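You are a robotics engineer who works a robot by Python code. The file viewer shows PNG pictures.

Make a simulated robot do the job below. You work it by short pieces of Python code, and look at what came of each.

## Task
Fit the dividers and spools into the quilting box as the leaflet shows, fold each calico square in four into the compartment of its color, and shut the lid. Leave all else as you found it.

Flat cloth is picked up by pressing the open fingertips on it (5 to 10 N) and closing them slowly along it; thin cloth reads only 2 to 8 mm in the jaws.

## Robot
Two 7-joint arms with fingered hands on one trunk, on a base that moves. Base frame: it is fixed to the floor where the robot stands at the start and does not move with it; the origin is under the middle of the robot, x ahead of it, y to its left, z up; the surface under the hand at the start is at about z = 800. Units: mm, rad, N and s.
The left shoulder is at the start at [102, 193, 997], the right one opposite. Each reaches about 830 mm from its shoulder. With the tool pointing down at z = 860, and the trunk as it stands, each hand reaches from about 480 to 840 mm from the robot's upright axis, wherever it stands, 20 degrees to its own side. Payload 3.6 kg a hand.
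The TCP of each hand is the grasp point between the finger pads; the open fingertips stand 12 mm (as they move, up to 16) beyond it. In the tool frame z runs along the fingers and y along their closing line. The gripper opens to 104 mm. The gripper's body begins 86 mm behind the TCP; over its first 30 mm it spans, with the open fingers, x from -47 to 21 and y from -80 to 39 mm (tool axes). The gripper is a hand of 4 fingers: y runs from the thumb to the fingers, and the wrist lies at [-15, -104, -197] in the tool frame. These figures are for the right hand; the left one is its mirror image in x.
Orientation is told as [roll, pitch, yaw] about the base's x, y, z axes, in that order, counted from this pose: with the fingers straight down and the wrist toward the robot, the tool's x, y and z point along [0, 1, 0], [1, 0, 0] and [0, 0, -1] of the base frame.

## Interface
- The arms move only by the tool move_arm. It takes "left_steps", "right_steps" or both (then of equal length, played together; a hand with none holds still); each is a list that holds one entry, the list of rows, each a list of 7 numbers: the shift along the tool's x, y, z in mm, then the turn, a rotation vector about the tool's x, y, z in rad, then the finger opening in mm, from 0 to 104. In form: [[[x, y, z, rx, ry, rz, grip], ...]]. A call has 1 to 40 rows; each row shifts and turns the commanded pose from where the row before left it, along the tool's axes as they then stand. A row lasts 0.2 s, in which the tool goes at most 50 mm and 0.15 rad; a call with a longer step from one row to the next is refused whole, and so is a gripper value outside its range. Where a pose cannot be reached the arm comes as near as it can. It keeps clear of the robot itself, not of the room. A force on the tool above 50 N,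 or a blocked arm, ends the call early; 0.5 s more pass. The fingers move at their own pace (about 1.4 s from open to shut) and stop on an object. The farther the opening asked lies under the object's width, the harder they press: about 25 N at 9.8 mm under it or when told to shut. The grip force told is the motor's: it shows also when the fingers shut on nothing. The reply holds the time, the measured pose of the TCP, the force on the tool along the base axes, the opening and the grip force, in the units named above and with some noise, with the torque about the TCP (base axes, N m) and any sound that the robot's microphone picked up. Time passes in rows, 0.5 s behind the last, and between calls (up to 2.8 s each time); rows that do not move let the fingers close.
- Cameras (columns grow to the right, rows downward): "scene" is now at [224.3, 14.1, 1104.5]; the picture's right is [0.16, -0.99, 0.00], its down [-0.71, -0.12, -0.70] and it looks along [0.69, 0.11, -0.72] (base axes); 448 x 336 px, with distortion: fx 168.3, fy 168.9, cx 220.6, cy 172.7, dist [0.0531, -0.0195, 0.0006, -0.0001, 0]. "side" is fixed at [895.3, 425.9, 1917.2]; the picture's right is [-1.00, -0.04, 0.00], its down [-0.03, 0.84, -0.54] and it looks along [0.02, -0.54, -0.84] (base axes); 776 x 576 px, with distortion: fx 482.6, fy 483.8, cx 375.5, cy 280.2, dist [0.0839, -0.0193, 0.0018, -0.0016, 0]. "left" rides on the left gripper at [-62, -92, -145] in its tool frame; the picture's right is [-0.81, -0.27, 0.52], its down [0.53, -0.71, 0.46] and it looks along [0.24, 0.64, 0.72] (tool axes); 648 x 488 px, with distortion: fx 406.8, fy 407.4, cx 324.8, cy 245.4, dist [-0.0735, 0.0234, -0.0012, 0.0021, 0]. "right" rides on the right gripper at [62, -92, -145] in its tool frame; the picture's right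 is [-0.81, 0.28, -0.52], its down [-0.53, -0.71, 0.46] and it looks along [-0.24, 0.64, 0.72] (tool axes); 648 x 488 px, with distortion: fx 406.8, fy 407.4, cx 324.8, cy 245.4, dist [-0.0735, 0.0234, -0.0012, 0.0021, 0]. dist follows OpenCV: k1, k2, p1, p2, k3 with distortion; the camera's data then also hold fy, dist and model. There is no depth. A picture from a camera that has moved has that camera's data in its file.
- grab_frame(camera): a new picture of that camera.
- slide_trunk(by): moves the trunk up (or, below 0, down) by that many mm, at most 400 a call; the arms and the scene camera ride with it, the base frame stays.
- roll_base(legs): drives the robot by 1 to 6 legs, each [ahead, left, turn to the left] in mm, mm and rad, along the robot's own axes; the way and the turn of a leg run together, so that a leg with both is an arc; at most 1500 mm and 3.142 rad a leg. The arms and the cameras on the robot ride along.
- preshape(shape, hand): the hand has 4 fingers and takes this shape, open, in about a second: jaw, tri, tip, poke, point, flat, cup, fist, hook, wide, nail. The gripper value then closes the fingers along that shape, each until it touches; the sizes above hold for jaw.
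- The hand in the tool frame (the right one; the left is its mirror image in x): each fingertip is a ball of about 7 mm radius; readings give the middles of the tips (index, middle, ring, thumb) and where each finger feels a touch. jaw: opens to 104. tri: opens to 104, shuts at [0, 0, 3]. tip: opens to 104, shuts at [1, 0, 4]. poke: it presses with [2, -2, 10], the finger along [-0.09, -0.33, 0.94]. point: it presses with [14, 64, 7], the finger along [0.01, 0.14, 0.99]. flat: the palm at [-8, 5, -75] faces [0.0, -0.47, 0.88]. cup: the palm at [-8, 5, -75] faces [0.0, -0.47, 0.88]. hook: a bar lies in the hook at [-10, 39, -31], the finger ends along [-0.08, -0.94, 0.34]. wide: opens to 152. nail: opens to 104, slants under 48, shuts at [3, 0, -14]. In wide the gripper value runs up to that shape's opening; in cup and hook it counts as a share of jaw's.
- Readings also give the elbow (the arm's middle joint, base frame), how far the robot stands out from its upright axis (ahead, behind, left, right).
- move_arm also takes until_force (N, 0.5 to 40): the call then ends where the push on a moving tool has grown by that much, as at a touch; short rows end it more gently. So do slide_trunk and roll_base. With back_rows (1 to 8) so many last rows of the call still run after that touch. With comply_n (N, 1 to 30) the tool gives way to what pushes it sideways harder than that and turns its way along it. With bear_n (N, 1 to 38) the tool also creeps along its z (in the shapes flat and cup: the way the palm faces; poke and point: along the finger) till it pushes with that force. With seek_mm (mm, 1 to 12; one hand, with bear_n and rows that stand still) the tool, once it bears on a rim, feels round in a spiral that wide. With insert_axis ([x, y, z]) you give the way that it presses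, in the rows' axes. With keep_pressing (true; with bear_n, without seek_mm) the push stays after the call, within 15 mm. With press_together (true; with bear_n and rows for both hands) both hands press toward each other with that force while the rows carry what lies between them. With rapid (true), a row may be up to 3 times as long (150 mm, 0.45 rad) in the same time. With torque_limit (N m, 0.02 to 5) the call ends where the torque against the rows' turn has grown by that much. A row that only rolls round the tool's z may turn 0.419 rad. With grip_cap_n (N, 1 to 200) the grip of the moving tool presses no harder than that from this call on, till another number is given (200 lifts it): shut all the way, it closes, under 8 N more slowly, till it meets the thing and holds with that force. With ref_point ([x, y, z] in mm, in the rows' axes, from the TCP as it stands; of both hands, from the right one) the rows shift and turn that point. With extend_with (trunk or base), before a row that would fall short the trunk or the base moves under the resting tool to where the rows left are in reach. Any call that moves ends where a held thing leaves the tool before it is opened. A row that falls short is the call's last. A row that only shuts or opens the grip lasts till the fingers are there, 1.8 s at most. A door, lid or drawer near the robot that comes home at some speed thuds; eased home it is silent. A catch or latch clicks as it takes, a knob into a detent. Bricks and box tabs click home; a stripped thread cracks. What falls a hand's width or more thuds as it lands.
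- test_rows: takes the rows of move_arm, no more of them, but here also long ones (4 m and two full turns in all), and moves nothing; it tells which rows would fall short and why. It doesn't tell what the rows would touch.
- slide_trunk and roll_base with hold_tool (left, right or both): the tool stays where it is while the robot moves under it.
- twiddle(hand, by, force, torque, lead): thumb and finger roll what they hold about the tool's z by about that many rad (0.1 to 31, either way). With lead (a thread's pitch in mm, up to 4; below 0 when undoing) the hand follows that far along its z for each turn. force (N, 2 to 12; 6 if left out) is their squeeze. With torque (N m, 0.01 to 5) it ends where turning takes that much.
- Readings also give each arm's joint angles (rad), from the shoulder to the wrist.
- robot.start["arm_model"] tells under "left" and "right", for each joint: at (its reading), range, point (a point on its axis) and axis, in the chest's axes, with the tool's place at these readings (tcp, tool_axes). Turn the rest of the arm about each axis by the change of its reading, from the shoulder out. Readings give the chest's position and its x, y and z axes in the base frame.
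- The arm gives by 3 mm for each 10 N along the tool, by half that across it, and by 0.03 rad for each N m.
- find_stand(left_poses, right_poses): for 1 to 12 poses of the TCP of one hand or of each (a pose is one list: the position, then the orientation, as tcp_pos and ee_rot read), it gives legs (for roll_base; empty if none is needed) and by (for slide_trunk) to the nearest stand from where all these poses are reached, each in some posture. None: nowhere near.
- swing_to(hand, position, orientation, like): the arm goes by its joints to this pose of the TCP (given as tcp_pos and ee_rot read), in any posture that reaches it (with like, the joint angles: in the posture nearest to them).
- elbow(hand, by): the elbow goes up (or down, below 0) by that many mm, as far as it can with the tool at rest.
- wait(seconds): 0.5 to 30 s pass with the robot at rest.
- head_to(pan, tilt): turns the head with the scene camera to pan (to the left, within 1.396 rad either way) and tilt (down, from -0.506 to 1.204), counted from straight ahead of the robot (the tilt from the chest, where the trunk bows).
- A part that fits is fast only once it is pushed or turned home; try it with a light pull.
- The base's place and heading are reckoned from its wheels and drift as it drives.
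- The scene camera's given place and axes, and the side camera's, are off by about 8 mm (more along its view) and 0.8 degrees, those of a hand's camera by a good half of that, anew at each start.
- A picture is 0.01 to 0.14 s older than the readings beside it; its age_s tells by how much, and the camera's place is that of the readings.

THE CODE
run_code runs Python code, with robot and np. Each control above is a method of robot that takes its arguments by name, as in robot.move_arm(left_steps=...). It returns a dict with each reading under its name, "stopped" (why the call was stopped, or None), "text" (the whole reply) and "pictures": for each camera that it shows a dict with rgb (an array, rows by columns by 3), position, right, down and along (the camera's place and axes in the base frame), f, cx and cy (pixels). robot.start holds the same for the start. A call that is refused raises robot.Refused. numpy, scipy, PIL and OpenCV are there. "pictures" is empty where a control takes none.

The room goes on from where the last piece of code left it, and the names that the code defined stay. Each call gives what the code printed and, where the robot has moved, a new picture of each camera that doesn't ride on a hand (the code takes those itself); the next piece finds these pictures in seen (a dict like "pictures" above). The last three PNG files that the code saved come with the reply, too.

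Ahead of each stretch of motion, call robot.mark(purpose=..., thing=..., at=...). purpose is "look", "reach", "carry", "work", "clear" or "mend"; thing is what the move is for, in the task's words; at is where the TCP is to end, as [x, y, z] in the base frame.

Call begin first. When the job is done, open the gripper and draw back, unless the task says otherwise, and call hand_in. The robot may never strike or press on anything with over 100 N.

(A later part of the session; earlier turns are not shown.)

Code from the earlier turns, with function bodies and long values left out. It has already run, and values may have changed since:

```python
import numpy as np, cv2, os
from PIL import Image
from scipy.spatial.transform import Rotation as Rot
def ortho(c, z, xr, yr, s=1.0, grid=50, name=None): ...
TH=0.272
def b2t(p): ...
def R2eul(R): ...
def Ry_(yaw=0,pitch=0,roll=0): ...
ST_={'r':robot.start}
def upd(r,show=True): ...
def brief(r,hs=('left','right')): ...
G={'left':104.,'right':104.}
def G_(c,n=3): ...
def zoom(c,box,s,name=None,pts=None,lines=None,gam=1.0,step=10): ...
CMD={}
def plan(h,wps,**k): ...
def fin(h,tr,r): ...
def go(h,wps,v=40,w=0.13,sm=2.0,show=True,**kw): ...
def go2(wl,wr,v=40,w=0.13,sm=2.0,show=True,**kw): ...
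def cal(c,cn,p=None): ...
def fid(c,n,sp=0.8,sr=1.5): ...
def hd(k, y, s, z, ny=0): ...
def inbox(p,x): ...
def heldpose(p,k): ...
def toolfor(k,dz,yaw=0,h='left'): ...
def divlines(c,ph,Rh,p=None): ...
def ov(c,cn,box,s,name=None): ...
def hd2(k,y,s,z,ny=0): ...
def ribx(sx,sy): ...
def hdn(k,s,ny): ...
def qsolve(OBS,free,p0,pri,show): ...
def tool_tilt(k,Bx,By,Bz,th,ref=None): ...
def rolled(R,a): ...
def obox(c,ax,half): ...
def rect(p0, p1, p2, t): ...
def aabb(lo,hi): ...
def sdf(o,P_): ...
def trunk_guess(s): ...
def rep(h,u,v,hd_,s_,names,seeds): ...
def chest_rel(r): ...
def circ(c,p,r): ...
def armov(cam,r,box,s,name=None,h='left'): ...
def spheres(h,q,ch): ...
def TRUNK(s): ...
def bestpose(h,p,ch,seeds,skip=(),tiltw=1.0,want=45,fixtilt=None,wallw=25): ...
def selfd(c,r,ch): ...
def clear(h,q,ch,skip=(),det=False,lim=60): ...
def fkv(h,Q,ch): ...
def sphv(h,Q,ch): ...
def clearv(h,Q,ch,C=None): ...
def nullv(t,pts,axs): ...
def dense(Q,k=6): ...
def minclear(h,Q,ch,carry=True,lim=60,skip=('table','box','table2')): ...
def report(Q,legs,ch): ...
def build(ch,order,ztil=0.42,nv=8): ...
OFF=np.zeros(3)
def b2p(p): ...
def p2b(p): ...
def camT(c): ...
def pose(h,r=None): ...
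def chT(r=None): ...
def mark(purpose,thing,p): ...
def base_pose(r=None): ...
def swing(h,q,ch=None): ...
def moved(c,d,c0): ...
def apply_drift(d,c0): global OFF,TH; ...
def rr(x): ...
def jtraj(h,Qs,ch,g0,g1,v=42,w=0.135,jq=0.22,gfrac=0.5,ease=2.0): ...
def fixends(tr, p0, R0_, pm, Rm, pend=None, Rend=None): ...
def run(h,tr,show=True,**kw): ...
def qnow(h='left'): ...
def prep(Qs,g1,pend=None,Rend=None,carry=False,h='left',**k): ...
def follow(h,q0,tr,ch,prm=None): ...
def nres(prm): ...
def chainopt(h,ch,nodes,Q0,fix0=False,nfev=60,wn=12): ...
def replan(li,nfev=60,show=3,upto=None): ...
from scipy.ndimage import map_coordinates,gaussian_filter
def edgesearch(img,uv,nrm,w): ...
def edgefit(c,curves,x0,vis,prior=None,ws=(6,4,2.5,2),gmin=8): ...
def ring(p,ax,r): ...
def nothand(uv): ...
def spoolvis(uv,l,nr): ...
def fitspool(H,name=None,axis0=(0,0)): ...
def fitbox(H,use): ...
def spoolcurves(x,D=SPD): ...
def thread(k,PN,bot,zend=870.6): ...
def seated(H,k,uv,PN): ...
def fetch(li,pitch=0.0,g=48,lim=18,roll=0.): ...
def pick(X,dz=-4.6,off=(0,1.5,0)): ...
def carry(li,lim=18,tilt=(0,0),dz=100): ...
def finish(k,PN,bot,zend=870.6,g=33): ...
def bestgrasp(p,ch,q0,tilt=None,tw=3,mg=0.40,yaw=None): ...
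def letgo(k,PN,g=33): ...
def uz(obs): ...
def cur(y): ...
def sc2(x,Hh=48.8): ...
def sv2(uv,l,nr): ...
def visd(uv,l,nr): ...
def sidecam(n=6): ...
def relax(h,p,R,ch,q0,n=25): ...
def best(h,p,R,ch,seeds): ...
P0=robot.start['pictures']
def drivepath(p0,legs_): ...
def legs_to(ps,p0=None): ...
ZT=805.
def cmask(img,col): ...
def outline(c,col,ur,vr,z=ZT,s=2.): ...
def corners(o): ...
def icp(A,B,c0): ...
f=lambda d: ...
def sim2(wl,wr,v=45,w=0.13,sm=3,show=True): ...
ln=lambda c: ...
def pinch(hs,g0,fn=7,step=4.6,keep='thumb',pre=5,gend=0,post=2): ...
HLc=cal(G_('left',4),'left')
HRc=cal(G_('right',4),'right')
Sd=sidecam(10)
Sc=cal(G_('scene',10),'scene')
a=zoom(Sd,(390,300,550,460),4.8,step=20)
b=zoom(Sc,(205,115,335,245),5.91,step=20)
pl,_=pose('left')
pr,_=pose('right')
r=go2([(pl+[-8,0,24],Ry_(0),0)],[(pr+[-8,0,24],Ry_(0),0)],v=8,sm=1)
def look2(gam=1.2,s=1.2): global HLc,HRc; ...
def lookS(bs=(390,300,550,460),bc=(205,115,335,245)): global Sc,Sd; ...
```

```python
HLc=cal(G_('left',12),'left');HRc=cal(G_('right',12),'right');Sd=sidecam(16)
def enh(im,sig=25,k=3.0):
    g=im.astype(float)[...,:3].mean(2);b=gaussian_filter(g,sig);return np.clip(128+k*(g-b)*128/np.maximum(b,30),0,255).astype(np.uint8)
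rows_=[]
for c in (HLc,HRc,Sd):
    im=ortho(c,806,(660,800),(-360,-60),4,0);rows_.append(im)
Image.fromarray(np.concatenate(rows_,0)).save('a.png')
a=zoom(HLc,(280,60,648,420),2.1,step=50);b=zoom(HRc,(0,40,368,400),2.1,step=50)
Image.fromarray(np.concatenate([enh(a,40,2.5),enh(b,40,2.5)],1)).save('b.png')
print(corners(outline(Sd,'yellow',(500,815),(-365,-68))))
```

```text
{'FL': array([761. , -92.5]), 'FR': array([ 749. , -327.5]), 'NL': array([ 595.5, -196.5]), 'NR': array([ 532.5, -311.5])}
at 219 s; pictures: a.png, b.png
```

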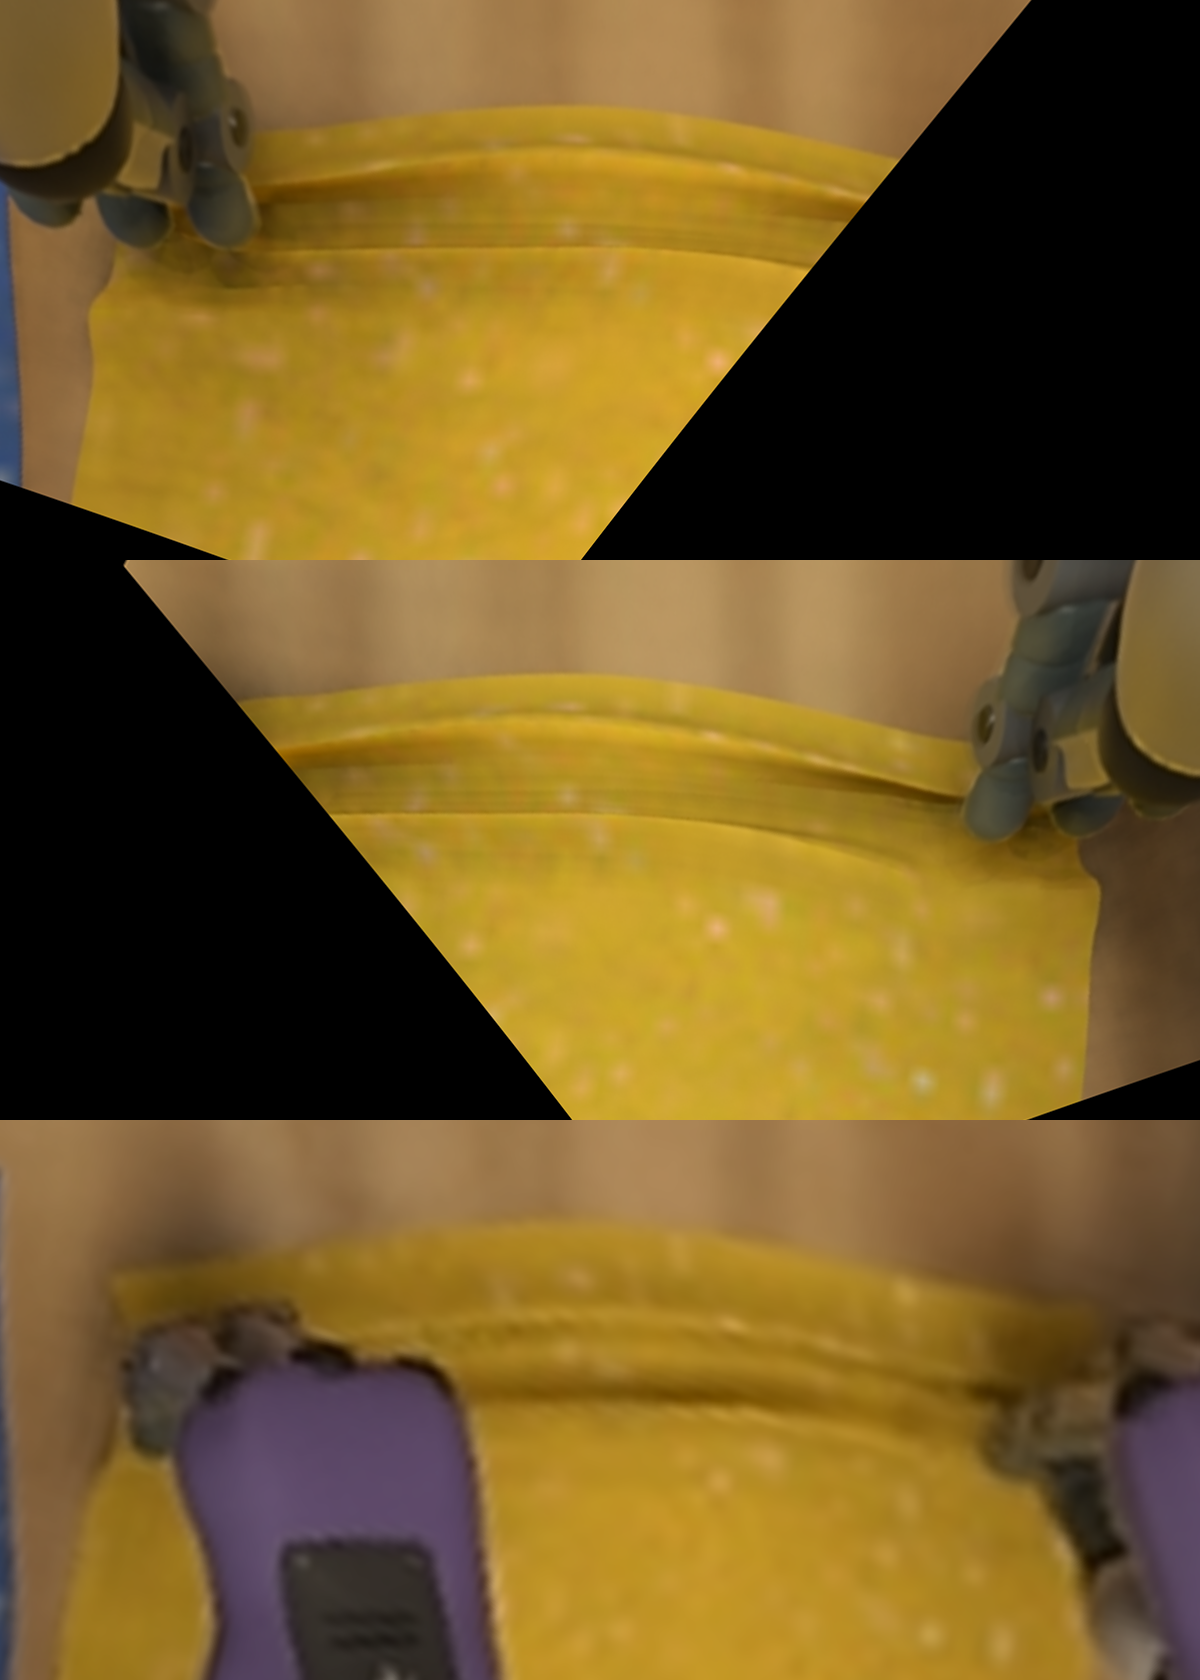

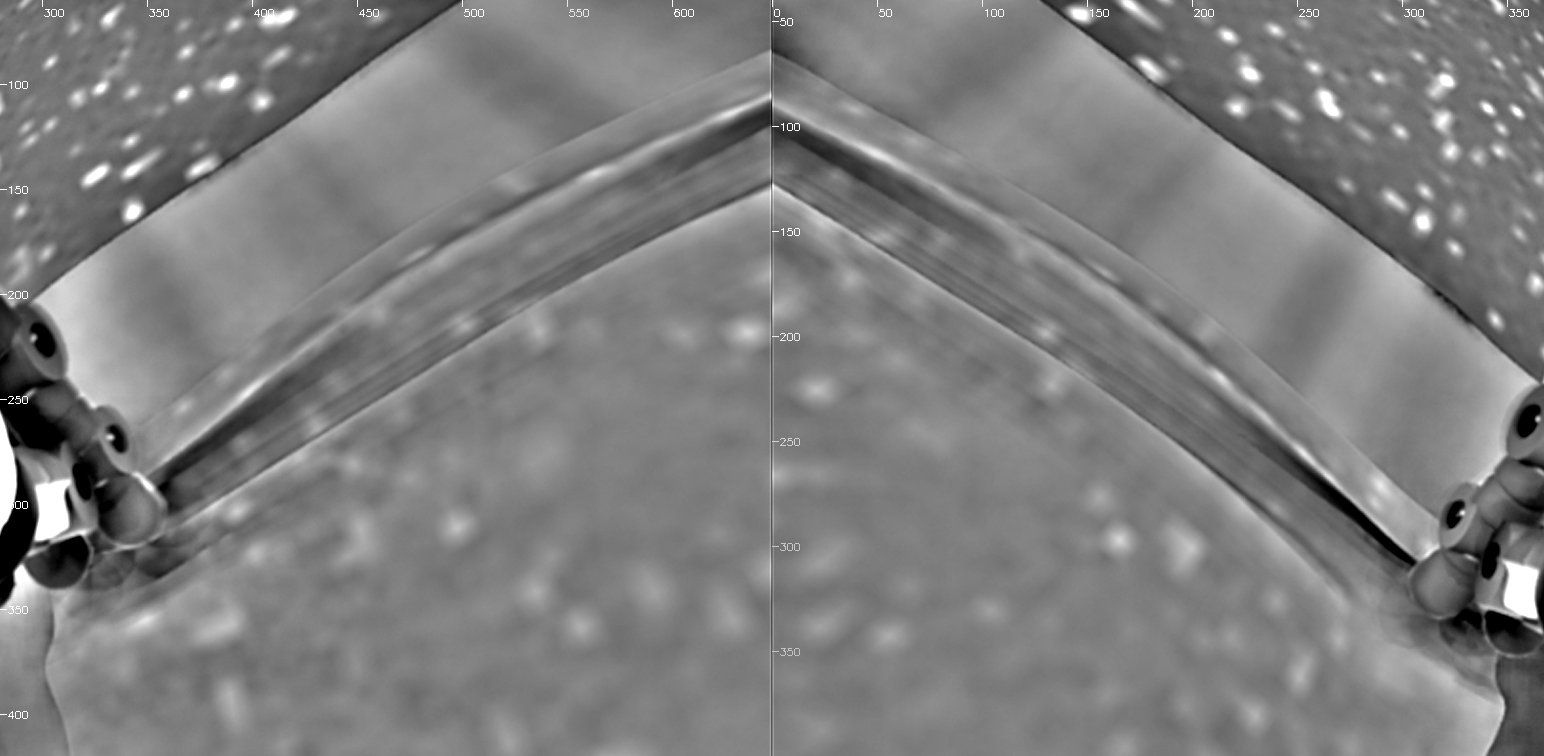

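```python
from scipy.ndimage import uniform_filter
def feat(c):
    d=dict(c);im=c['rgb'].astype(np.float32);f=im[...,2]/(im.sum(2)+10)*1000;d['rgb']=np.ascontiguousarray(np.dstack([f,f,f]).astype(np.float32));return d
fl,fr=feat(HLc),feat(HRc)
ur,vr=(640,790),(-270,-150)
fr2=dict(fr);fr2['position']=fr['position']+[2,0,0]
zs_=np.arange(798,840,1.0);sc=[]
for z in zs_:
    A=ortho(fl,z,ur,vr,3,0)[...,0];B=ortho(fr2,z,ur,vr,3,0)[...,0]
    A=gaussian_filter(A,1.5)-gaussian_filter(A,9);B=gaussian_filter(B,1.5)-gaussian_filter(B,9)
    w=(4,36);sc.append(gaussian_filter(A*B,w)/np.sqrt(gaussian_filter(A*A,w)*gaussian_filter(B*B,w)+1e-6))
sc=np.array(sc);prof=sc[:,:,140:220].mean(2)
im=np.clip(prof[::-1]*255,0,255).astype(np.uint8);im=cv2.resize(im,(im.shape[1]*3,im.shape[0]*9),interpolation=cv2.INTER_CUBIC)
Image.fromarray(im).save('a.png')
for i in range(0,prof.shape[1],12): print(round(ur[1]-i/3),zs_[prof[:,i].argmax()],round(prof[:,i].max(),2),end=' | ')
a=ortho(feat(HLc),806,(660,800),(-300,-120),4,0)[...,0];b=ortho(fr2,806,(660,800),(-300,-120),4,0)[...,0]
n=lambda x:np.clip(128+(x-gaussian_filter(x,14))*6,0,255).astype(np.uint8)
Image.fromarray(np.concatenate([n(a),n(b)],1)).save('b.png')
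```

```text
790 804.0 0.73 | 786 798.0 0.99 | 782 801.0 1.0 | 778 805.0 1.0 | 774 808.0 1.0 | 770 808.0 1.0 | 766 809.0 0.99 | 762 824.0 0.98 | 758 830.0 0.96 | 754 815.0 0.95 | 750 810.0 0.96 | 746 806.0 0.97 | 742 806.0 0.97 | 738 809.0 0.8 | 734 812.0 0.63 | 730 813.0 0.95 | 726 809.0 0.95 | 722 806.0 0.9 | 718 806.0 0.86 | 714 806.0 0.79 | 710 807.0 0.92 | 706 808.0 0.78 | 702 812.0 0.43 | 698 801.0 0.4 | 694 804.0 0.32 | 690 799.0 0.49 | 686 832.0 0.12 | 682 804.0 0.1 | 678 803.0 0.24 | 674 803.0 0.51 | 670 824.0 0.23 | 666 816.0 0.59 | 662 798.0 0.32 | 658 832.0 0.21 | 654 798.0 0.19 | 650 798.0 0.03 | 646 798.0 0.0 | 642 798.0 0.0 |
at 219 s; pictures: a.png, b.png
```

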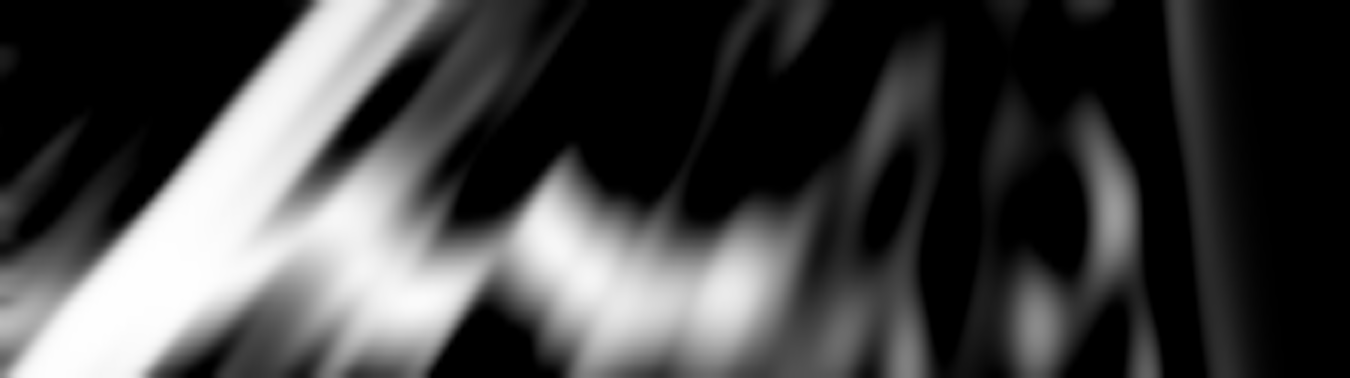

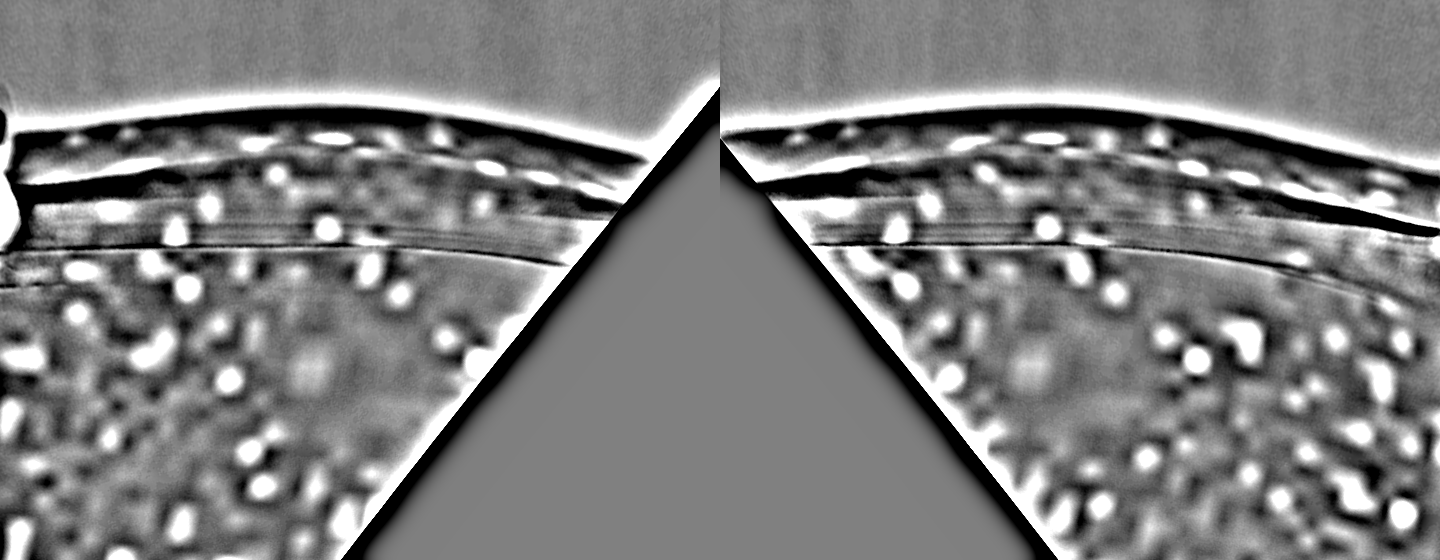

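```python
TH0,OFF0=TH,OFF.copy()
def featim(c,ur,vr,s,z=806):
    x=ortho(feat(c),z,ur,vr,s,0)[...,0];return np.clip(110+(x-gaussian_filter(x,3.5*s))*6,0,255).astype(np.uint8)
ims=[]
for k in ('left','right'):
    c=cal(camT(P0[k]),k);ims.append(cv2.resize(P0[k]['rgb'],None,fx=1.2,fy=1.2))
Image.fromarray(np.concatenate(ims,1)).save('a.png')
c=cal(camT(P0['right']),'right')
a=featim(c,(640,820),(-300,-120),4);b=featim(HRc,(640,820),(-300,-120),4)
Image.fromarray(np.concatenate([a,b],1)).save('b.png')
```

```text
at 219 s; pictures: a.png, b.png
```

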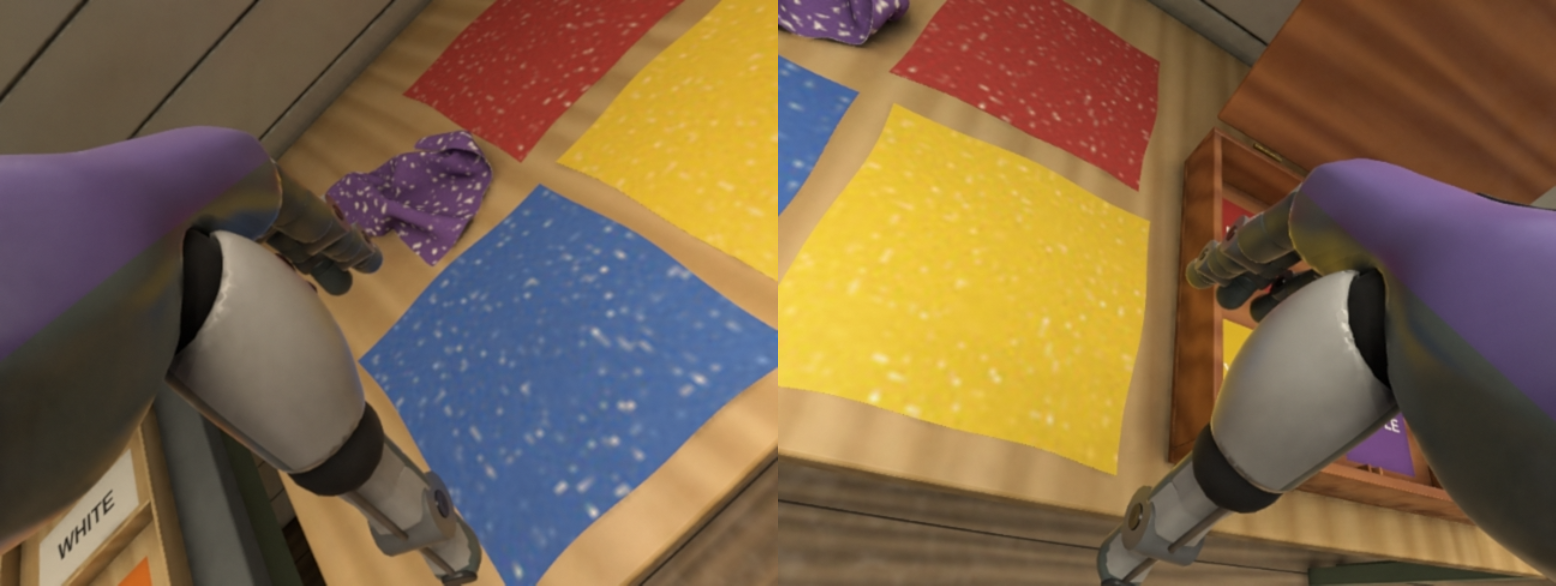

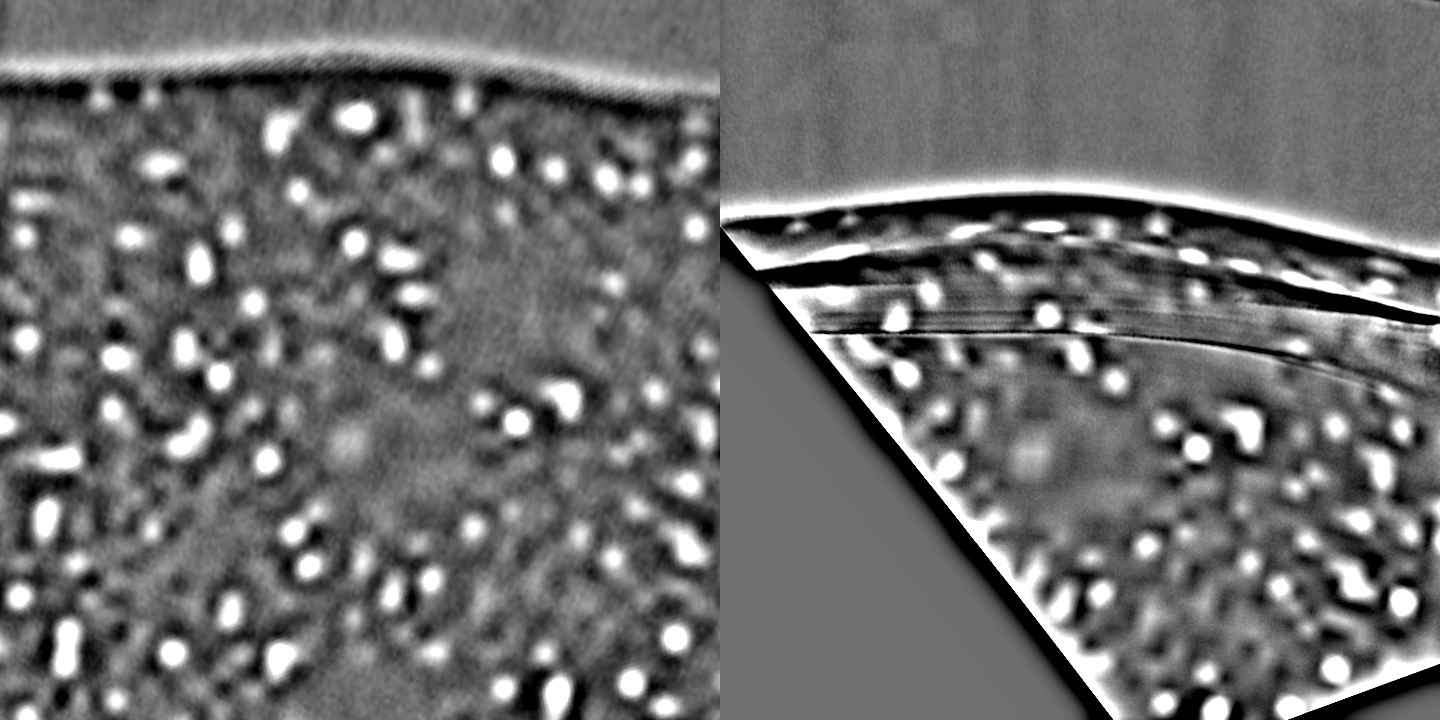

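```python
Sc=cal(G_('scene',10),'scene');Sd=sidecam(8)
o=outline(Sc,'yellow',(495,815),(-365,-45));print(corners(o))
ims=[ortho(c,ZT,(490,810),(-370,-40),1.6,50) for c in (Sc,Sd,HLc,HRc)]
Image.fromarray(np.concatenate([np.concatenate(ims[:2],1),np.concatenate(ims[2:],1)],0)).save('a.png')
```

```text
{'FL': array([758.5, -89. ]), 'FR': array([ 755., -327.]), 'NL': array([553.5, -62.5]), 'NR': array([ 528., -310.])}
at 222 s; pictures: a.png
```

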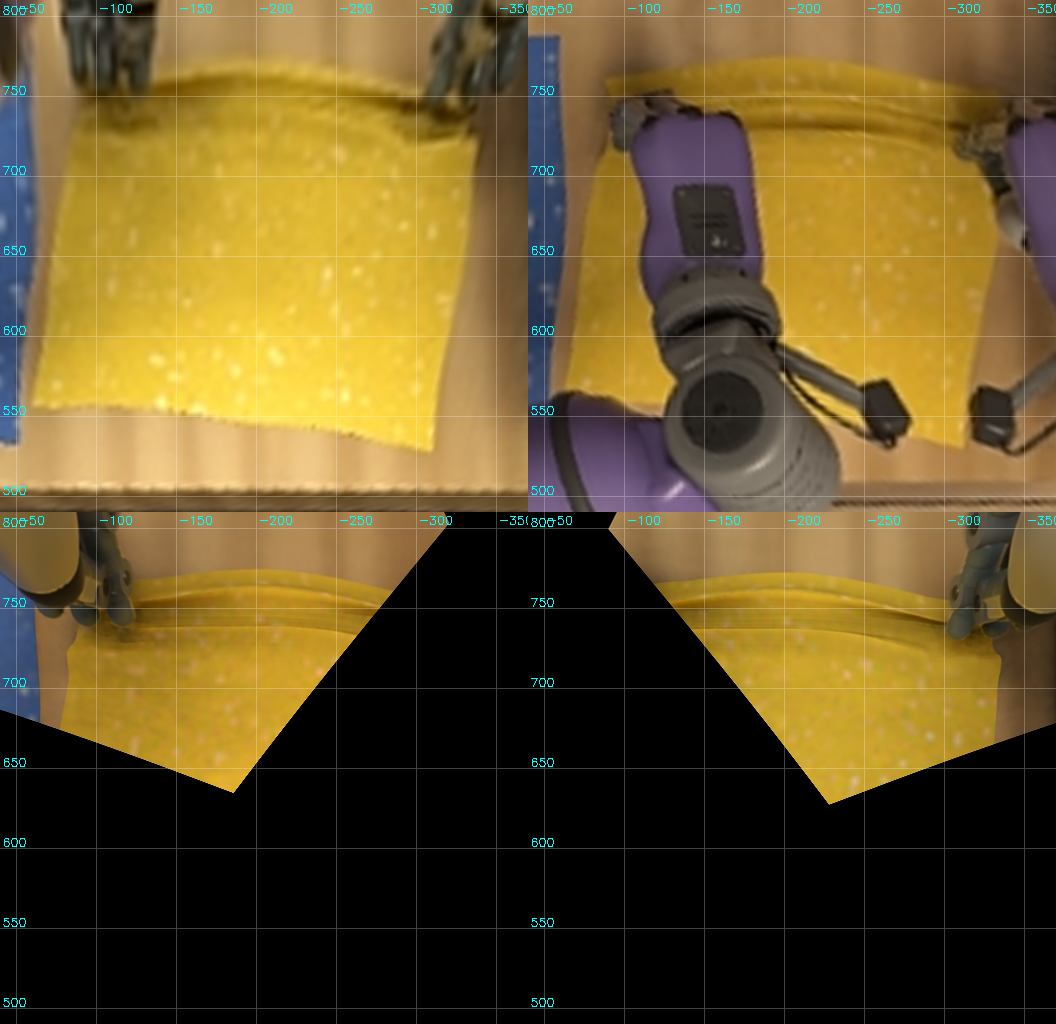

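```python
Rp=Ry_(-0.11,-0.035)
PL=np.array([680.5,-100,821.]);PR=np.array([657.5,-304,821.])
wl=[(PL+[12,-4,16],Rp,50,14),(PL+[0,0,8],None,50,12),(PL,None,None,8)];wr=[(PR+[16,0,16],Rp,50,14),(PR+[0,0,8],None,50,12),(PR,None,None,8)]
o=sim2(wl,wr,sm=1.5)
mark('mend','yellow calico square',PL-[0,0,7])
r=go2(wl,wr,sm=1.5)
def close(hs,g0,g1,fn=7,step=4,pre=0,post=1,dy=0,**kw):
    n=max(1,int(abs(g0-g1)/step));gs=np.linspace(g0,g1,n+1)[1:]
    rows=[[0,0,0,0,0,0,float(g0)]]*pre+[[0,dy/n,0,0,0,0,float(g)] for g in gs]+[[0,0,0,0,0,0,float(g1)]]*post
    r=robot.move_arm(**{h+'_steps':[rows] for h in hs},bear_n=fn,**kw);upd(r,False)
    for h in hs: G[h]=g1;CMD.pop(h,None)
    brief(r,hs)
    for h in hs: print('  tips',h,r[h+'_fingertips'],'mean F',r.get(h+'_mean force'))
    return r
print(r['left_fingertips'],r['right_fingertips'])
mark('work','yellow calico square',PL-[0,0,7])
r=close(('left','right'),50,26,pre=5,keep_pressing=True)
def lookH(box=(200,170,480,420),s=2.75,gam=1.3,name='a.png'):
    global HLc,HRc
    HLc=cal(G_('left',2),'left');HRc=cal(G_('right',2),'right');x0,y0,x1,y1=box
    im=np.concatenate([zoom(HLc,box,s,step=50,gam=gam),zoom(HRc,(648-x1,y0,648-x0,y1),s,step=50,gam=gam)],1)
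    Image.fromarray(im).save(name);return im
lookH();lookS((400,300,560,460))
```

```text
left 8 rows {'table': (43, 7, 1), 'marg': 0.47} err 0.0 [ 1.58  0.38 -1.05  1.76  0.49 -1.53  0.96]
right 8 rows {'table': (43, 7, 1), 'box': (24, 7, 1), 'marg': 0.42} err 0.0 [ 1.75  0.92 -1.3   1.99 -2.44  1.34 -1.95]
arm-arm 8 ['every row is in reach', 'left fingertips at the last pose, as now bent (base frame): [[669.0, 71.0, 816.0], [668.0, 89.0, 817.0], [667.0, 106.0, 820.0], [681.0, 81.0, 824.0]]', 'right fingertips at the last pose, as now bent (base frame): [[701.0, -122.0, 817.0], [707.0, -138.0, 816.0], [710.0, -153.0, 818.0], [714.0, -128.0, 822.0]]']
t 225.7 stopped: None
  left [679.2 -99.3 819.6] [ 0.006 -0.028 -0.109] F [-0.4 -0.1  0.2] M [0.03 0.02 0.  ] w 47.9 gf 0.0 q [ 1.57  0.38 -1.04  1.76  0.49 -1.54  0.95]
  right [ 656.3 -305.1  819.4] [-0.003 -0.028 -0.106] F [ 0.6  0.  -0.3] M [-0.05  0.   -0.01] w 48.0 gf 0.0 q [ 1.74  0.92 -1.29  1.98 -2.44  1.34 -1.96]
  | left joints allow a turn about the tool's z of: [2.269, -2.094]
  | right joints allow a turn about the tool's z of: [5.236, -0.698]
  | stops so far: 1
[[-5.8, 31.7, 4.4], [10.9, 31.5, 4.0], [26.8, 32.5, -0.2], [0.2, -33.4, 3.1]] [[5.9, 31.7, 4.3], [-10.4, 31.9, 4.2], [-27.2, 31.9, 0.0], [0.0, -33.1, 2.6]]
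t 230.4 stopped: None
  left [682.4 -99.4 812.4] [ 0.003 -0.031 -0.106] F [ 2.4 -0.6  9.4] M [-0.    0.2  -0.03] w 25.1 gf 0.1 q [ 1.56  0.38 -1.05  1.74  0.48 -1.52  0.95]
  right [ 657.9 -305.2  810.9] [-0.001 -0.03  -0.106] F [ 1.5 -0.1  5.4] M [0.03 0.08 0.01] w 24.6 gf 0.0 q [ 1.73  0.91 -1.3   1.97 -2.46  1.32 -1.95]
  | left_touch: [-, -, -, [-3.5, -23.0, 12.6]]
  | left joints allow a turn about the tool's z of: [2.269, -0.873]
  | right joints allow a turn about the tool's z of: [5.236, -0.698]
  | stops so far: 1
  tips left [[-5.8, 19.3, 4.2], [11.3, 20.0, 3.4], [27.4, 20.6, 0.1], [-0.6, -19.7, 2.0]] mean F [0.21, -0.07, 5.82]
  tips right [[6.6, 17.4, 2.3], [-10.6, 20.0, 2.6], [-28.4, 18.1, -0.1], [-0.4, -12.6, 1.6]] mean F [-0.78, -0.03, 5.62]
at 231 s; pictures: scene, side, a.png, b.png
```

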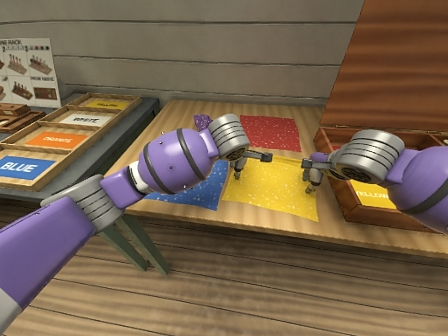

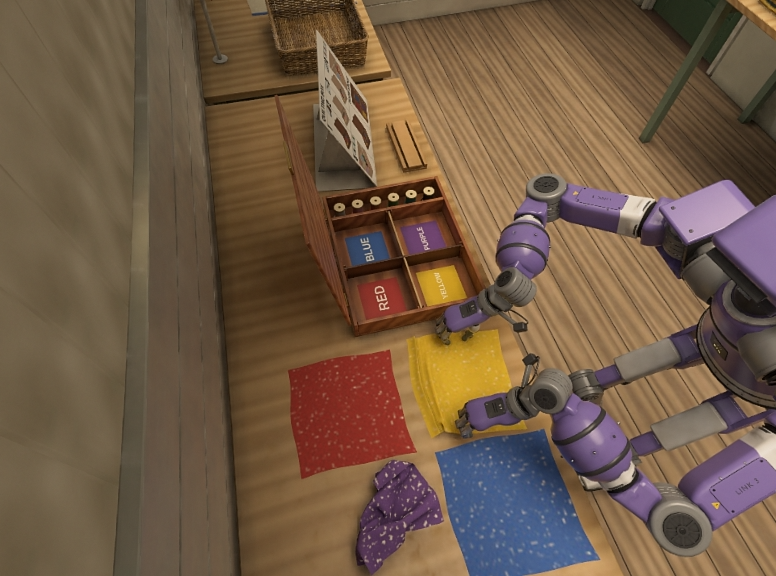

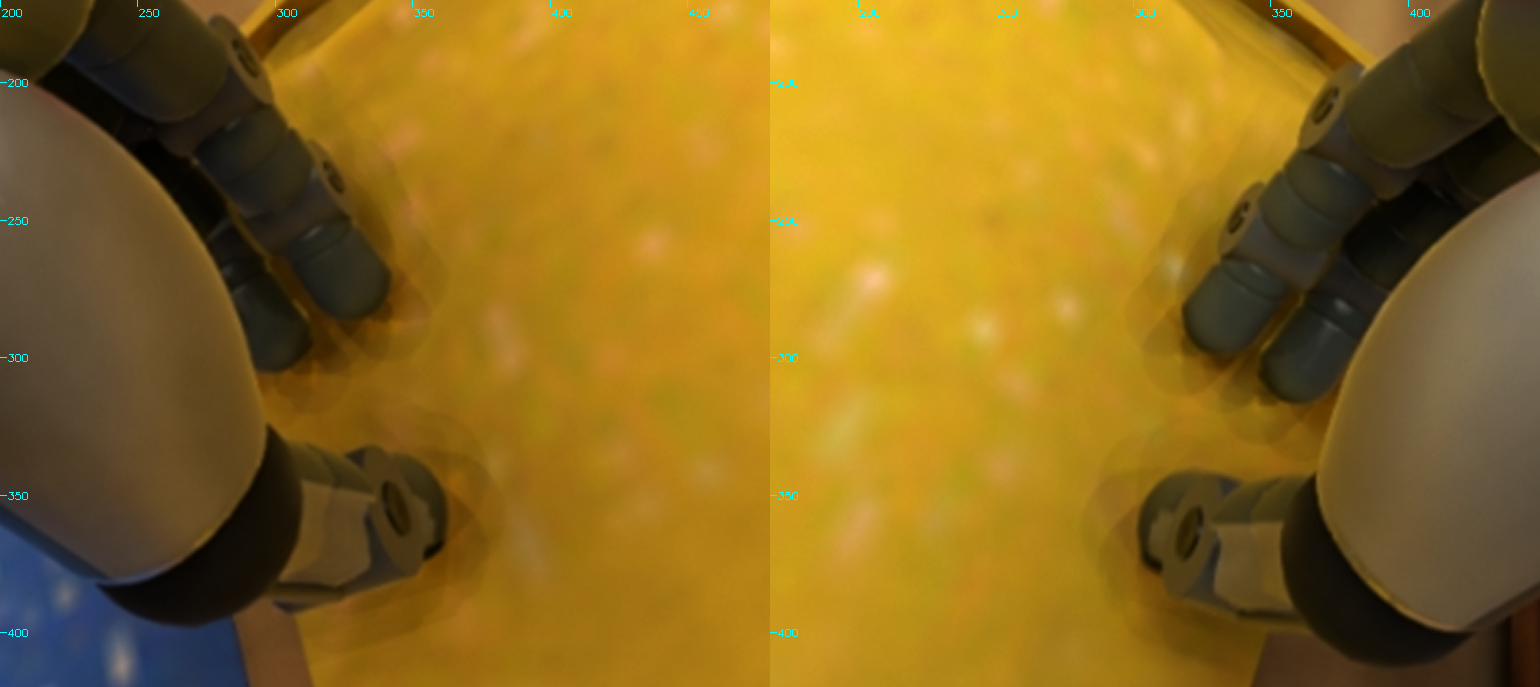

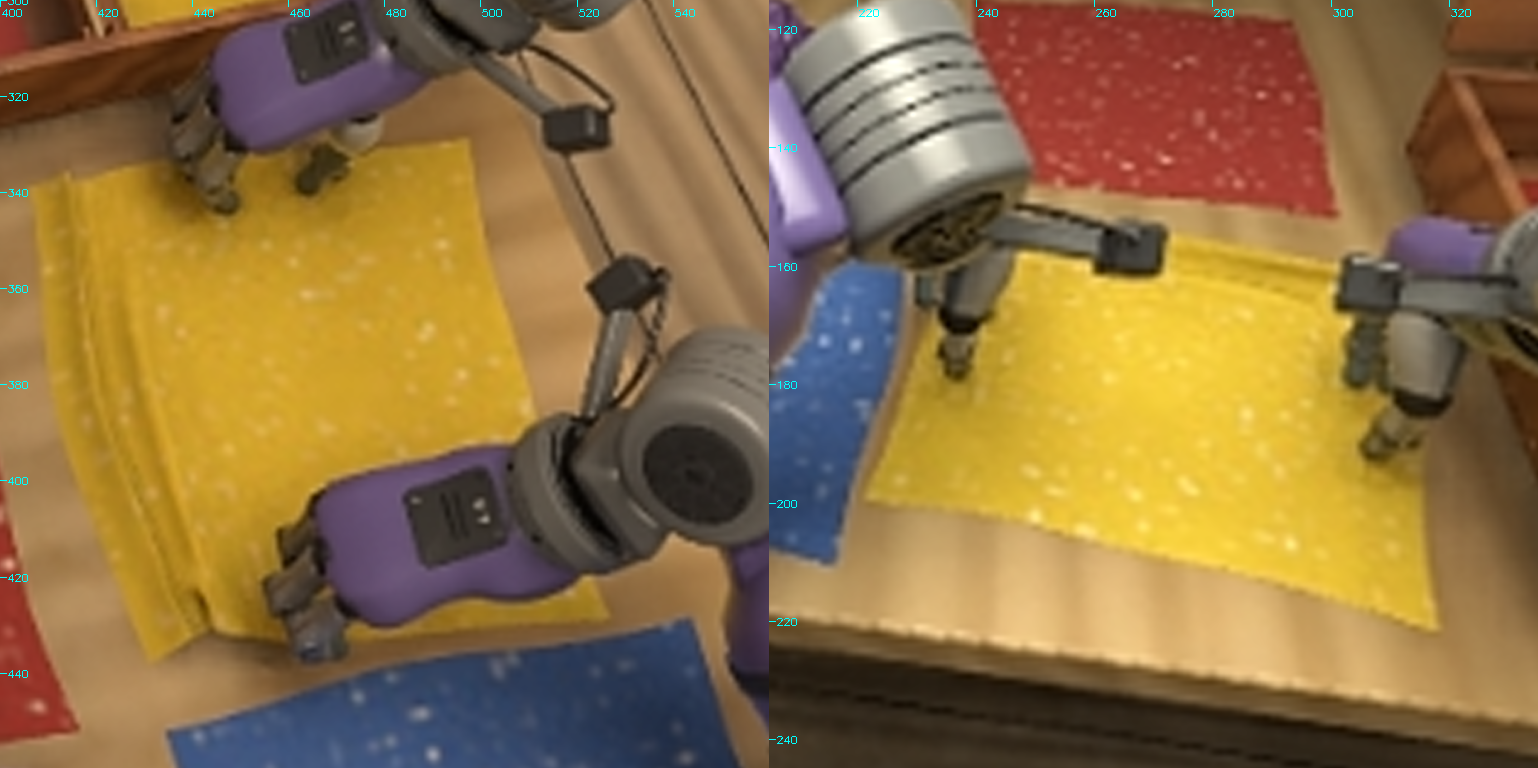

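```python
def tq(hs=('left','right'),r=None):
    r=r or ST_['r']
    for h in hs:
        p,R=pose(h,r);F=R.T@b2t(r[h+'_ft_force']);M=R.T@b2t(r[h+'_wrist_torque']);print('  ',h,'tool F',F.round(1),'M',M.round(2),'cop y,x',round((M[0]*1000+12*F[1])/F[2],1),round(-(M[1]*1000-12*F[0])/F[2],1),'pitch',round(R2eul(R)[1],3),'z',round(p[2],1))
tq()
# pitch + turns the tool about its own x axis
print(Rot.from_matrix(Ry_(-0.11,-0.03).T@Ry_(-0.11,0.01)).as_rotvec())
rx=float(Rot.from_matrix(Ry_(-0.11,-0.03).T@Ry_(-0.11,0.01)).as_rotvec()[0])
mark('mend','yellow calico square',PL-[0,0,8])
rows=[[0,0,0,0,0,0,g] for g in (32,38,44,50)]+[[0,0,0,rx/2,0,0,50]]*2+[[0,0,0,0,0,0,50]]*3
r=robot.move_arm(left_steps=[rows],right_steps=[rows],bear_n=7,keep_pressing=True);upd(r);tq();G['left']=G['right']=50;CMD.clear()
print(r['left_fingertips'],r['right_fingertips'])
lookH();Sc=cal(G_('scene',3),'scene');print(corners(outline(Sc,'yellow',(495,815),(-365,-45))))
```

```text
left tool F [-0.3  2.8 -9.3] M [ 0.2  -0.03  0.03] cop y,x -24.8 -2.5 pitch -0.031 z 812.4
   right tool F [ 0.   1.7 -5.4] M [ 0.09  0.03 -0.01] cop y,x -20.0 4.8 pitch -0.03 z 810.9
[0.04 0.   0.  ]
t 233.8 stopped: None
  left [682.7 -99.1 811.4] [ 0.001  0.001 -0.108] F [ 1.1 -0.   7.6] M [-0.08 -0.08  0.  ] w 32.0 gf 0.6 q [ 1.56  0.36 -1.04  1.72  0.51 -1.53  0.93]
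  right [ 658.3 -304.1  813.2] [-0.005  0.001 -0.113] F [0.6 0.1 5. ] M [ 0.02 -0.11 -0.01] w 35.5 gf 1.3 q [ 1.74  0.9  -1.3   1.95 -2.42  1.34 -1.97]
  | right_touch: [[9.7, 24.4, 12.3], -, -, -]
  | left joints allow a turn about the tool's z of: [2.094, -1.92]
  | right joints allow a turn about the tool's z of: [5.236, -0.698]
  | stops so far: 1
   left tool F [ 0.1  1.1 -7.6] M [-0.09 -0.07 -0.  ] cop y,x 10.0 -8.9 pitch 0.001 z 811.4
   right tool F [ 0.2  0.5 -5. ] M [-0.11  0.03  0.01] cop y,x 20.1 6.0 pitch 0.001 z 813.2
[[-5.8, 20.6, 3.1], [10.7, 20.6, 2.8], [27.6, 17.6, 0.3], [-0.2, -24.0, 1.8]] [[6.3, 23.9, 4.2], [-11.3, 23.6, 3.3], [-27.7, 18.8, -0.1], [0.1, -24.3, 2.0]]
{'FL': array([ 777.5, -125.5]), 'FR': array([ 759., -306.]), 'NL': array([568. , -60.5]), 'NR': array([ 538., -308.])}
at 234 s; pictures: scene, side, a.png
```

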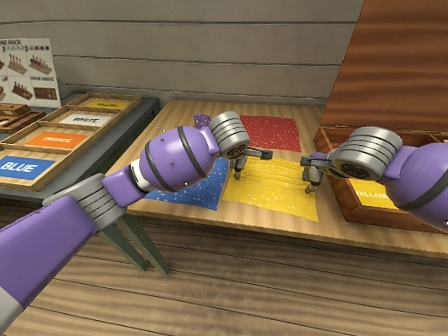

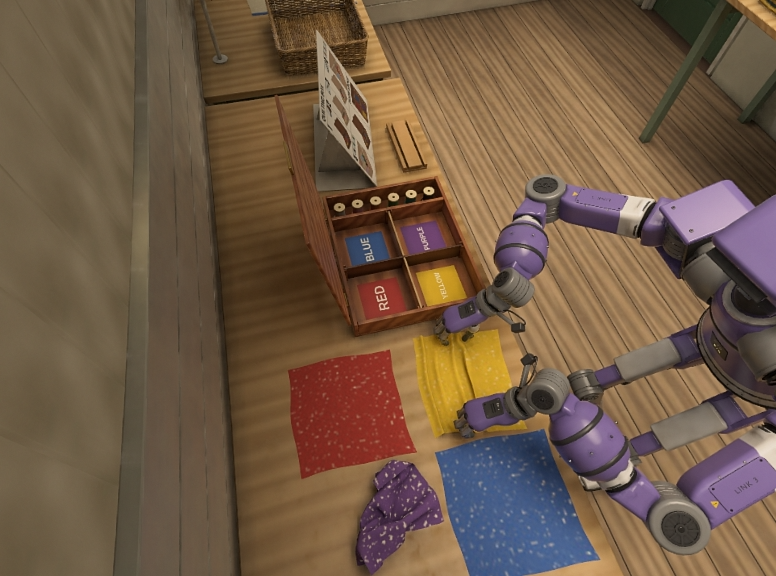

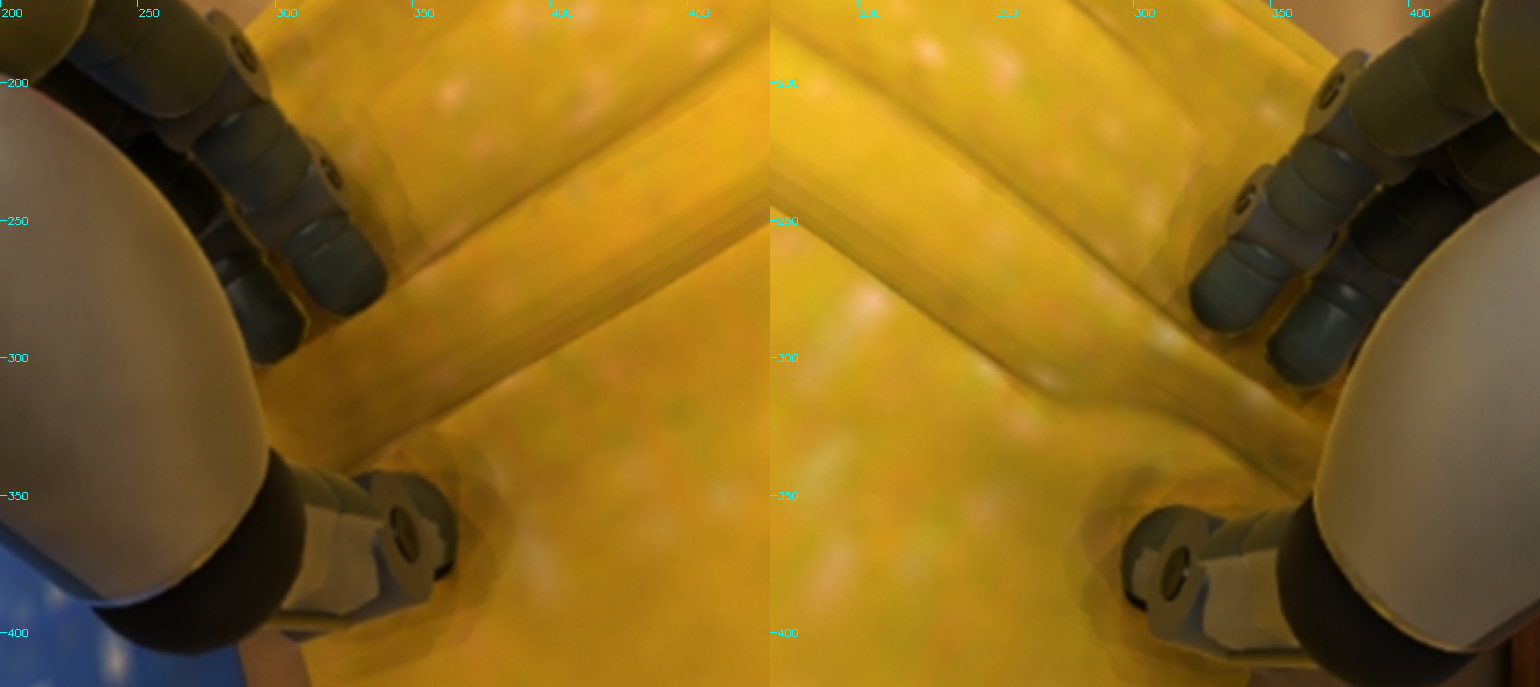

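```python
mark('work','yellow calico square',PL-[0,0,8])
G['left']=G['right']=32
r=close(('left','right'),32,14,fn=6,step=4.4,keep_pressing=True,grip_cap_n=8);tq()
lookH((240,220,420,400),4.2);lookS((400,300,560,460))
```

```text
t 235.5 stopped: None
  left [680.5 -99.5 809.7] [ 0.001  0.003 -0.108] F [ 0.7 -0.6  5.8] M [-0.06 -0.03  0.03] w 16.1 gf 7.2 q [ 1.56  0.36 -1.04  1.72  0.51 -1.53  0.93]
  right [ 658.3 -305.6  810. ] [-0.007  0.003 -0.113] F [ 2.4 -0.1  3.7] M [-0.02 -0.05  0.  ] w 15.2 gf 6.8 q [ 1.74  0.9  -1.3   1.95 -2.42  1.34 -1.97]
  | right_touch: [[10.3, 7.8, 10.3], -, -, -]
  | left joints allow a turn about the tool's z of: [2.094, -1.92]
  | right joints allow a turn about the tool's z of: [5.236, -0.698]
  | stops so far: 1
  tips left [[-5.2, 9.7, 1.6], [11.4, 12.0, 2.4], [26.6, 10.3, 0.0], [-2.1, -8.1, 0.0]] mean F [1.04, -0.03, 5.13]
  tips right [[6.5, 9.1, 2.4], [-11.3, 9.9, 0.9], [-27.8, 9.1, 0.0], [0.9, -8.5, -0.8]] mean F [1.11, 0.27, 4.94]
   left tool F [-0.5  0.7 -5.8] M [-0.04 -0.06 -0.03] cop y,x 5.5 -8.9 pitch 0.003 z 809.7
   right tool F [ 0.2  2.4 -3.7] M [-0.05 -0.02  0.  ] cop y,x 5.2 -5.5 pitch 0.003 z 810.0
at 236 s; pictures: scene, side, a.png, b.png
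```

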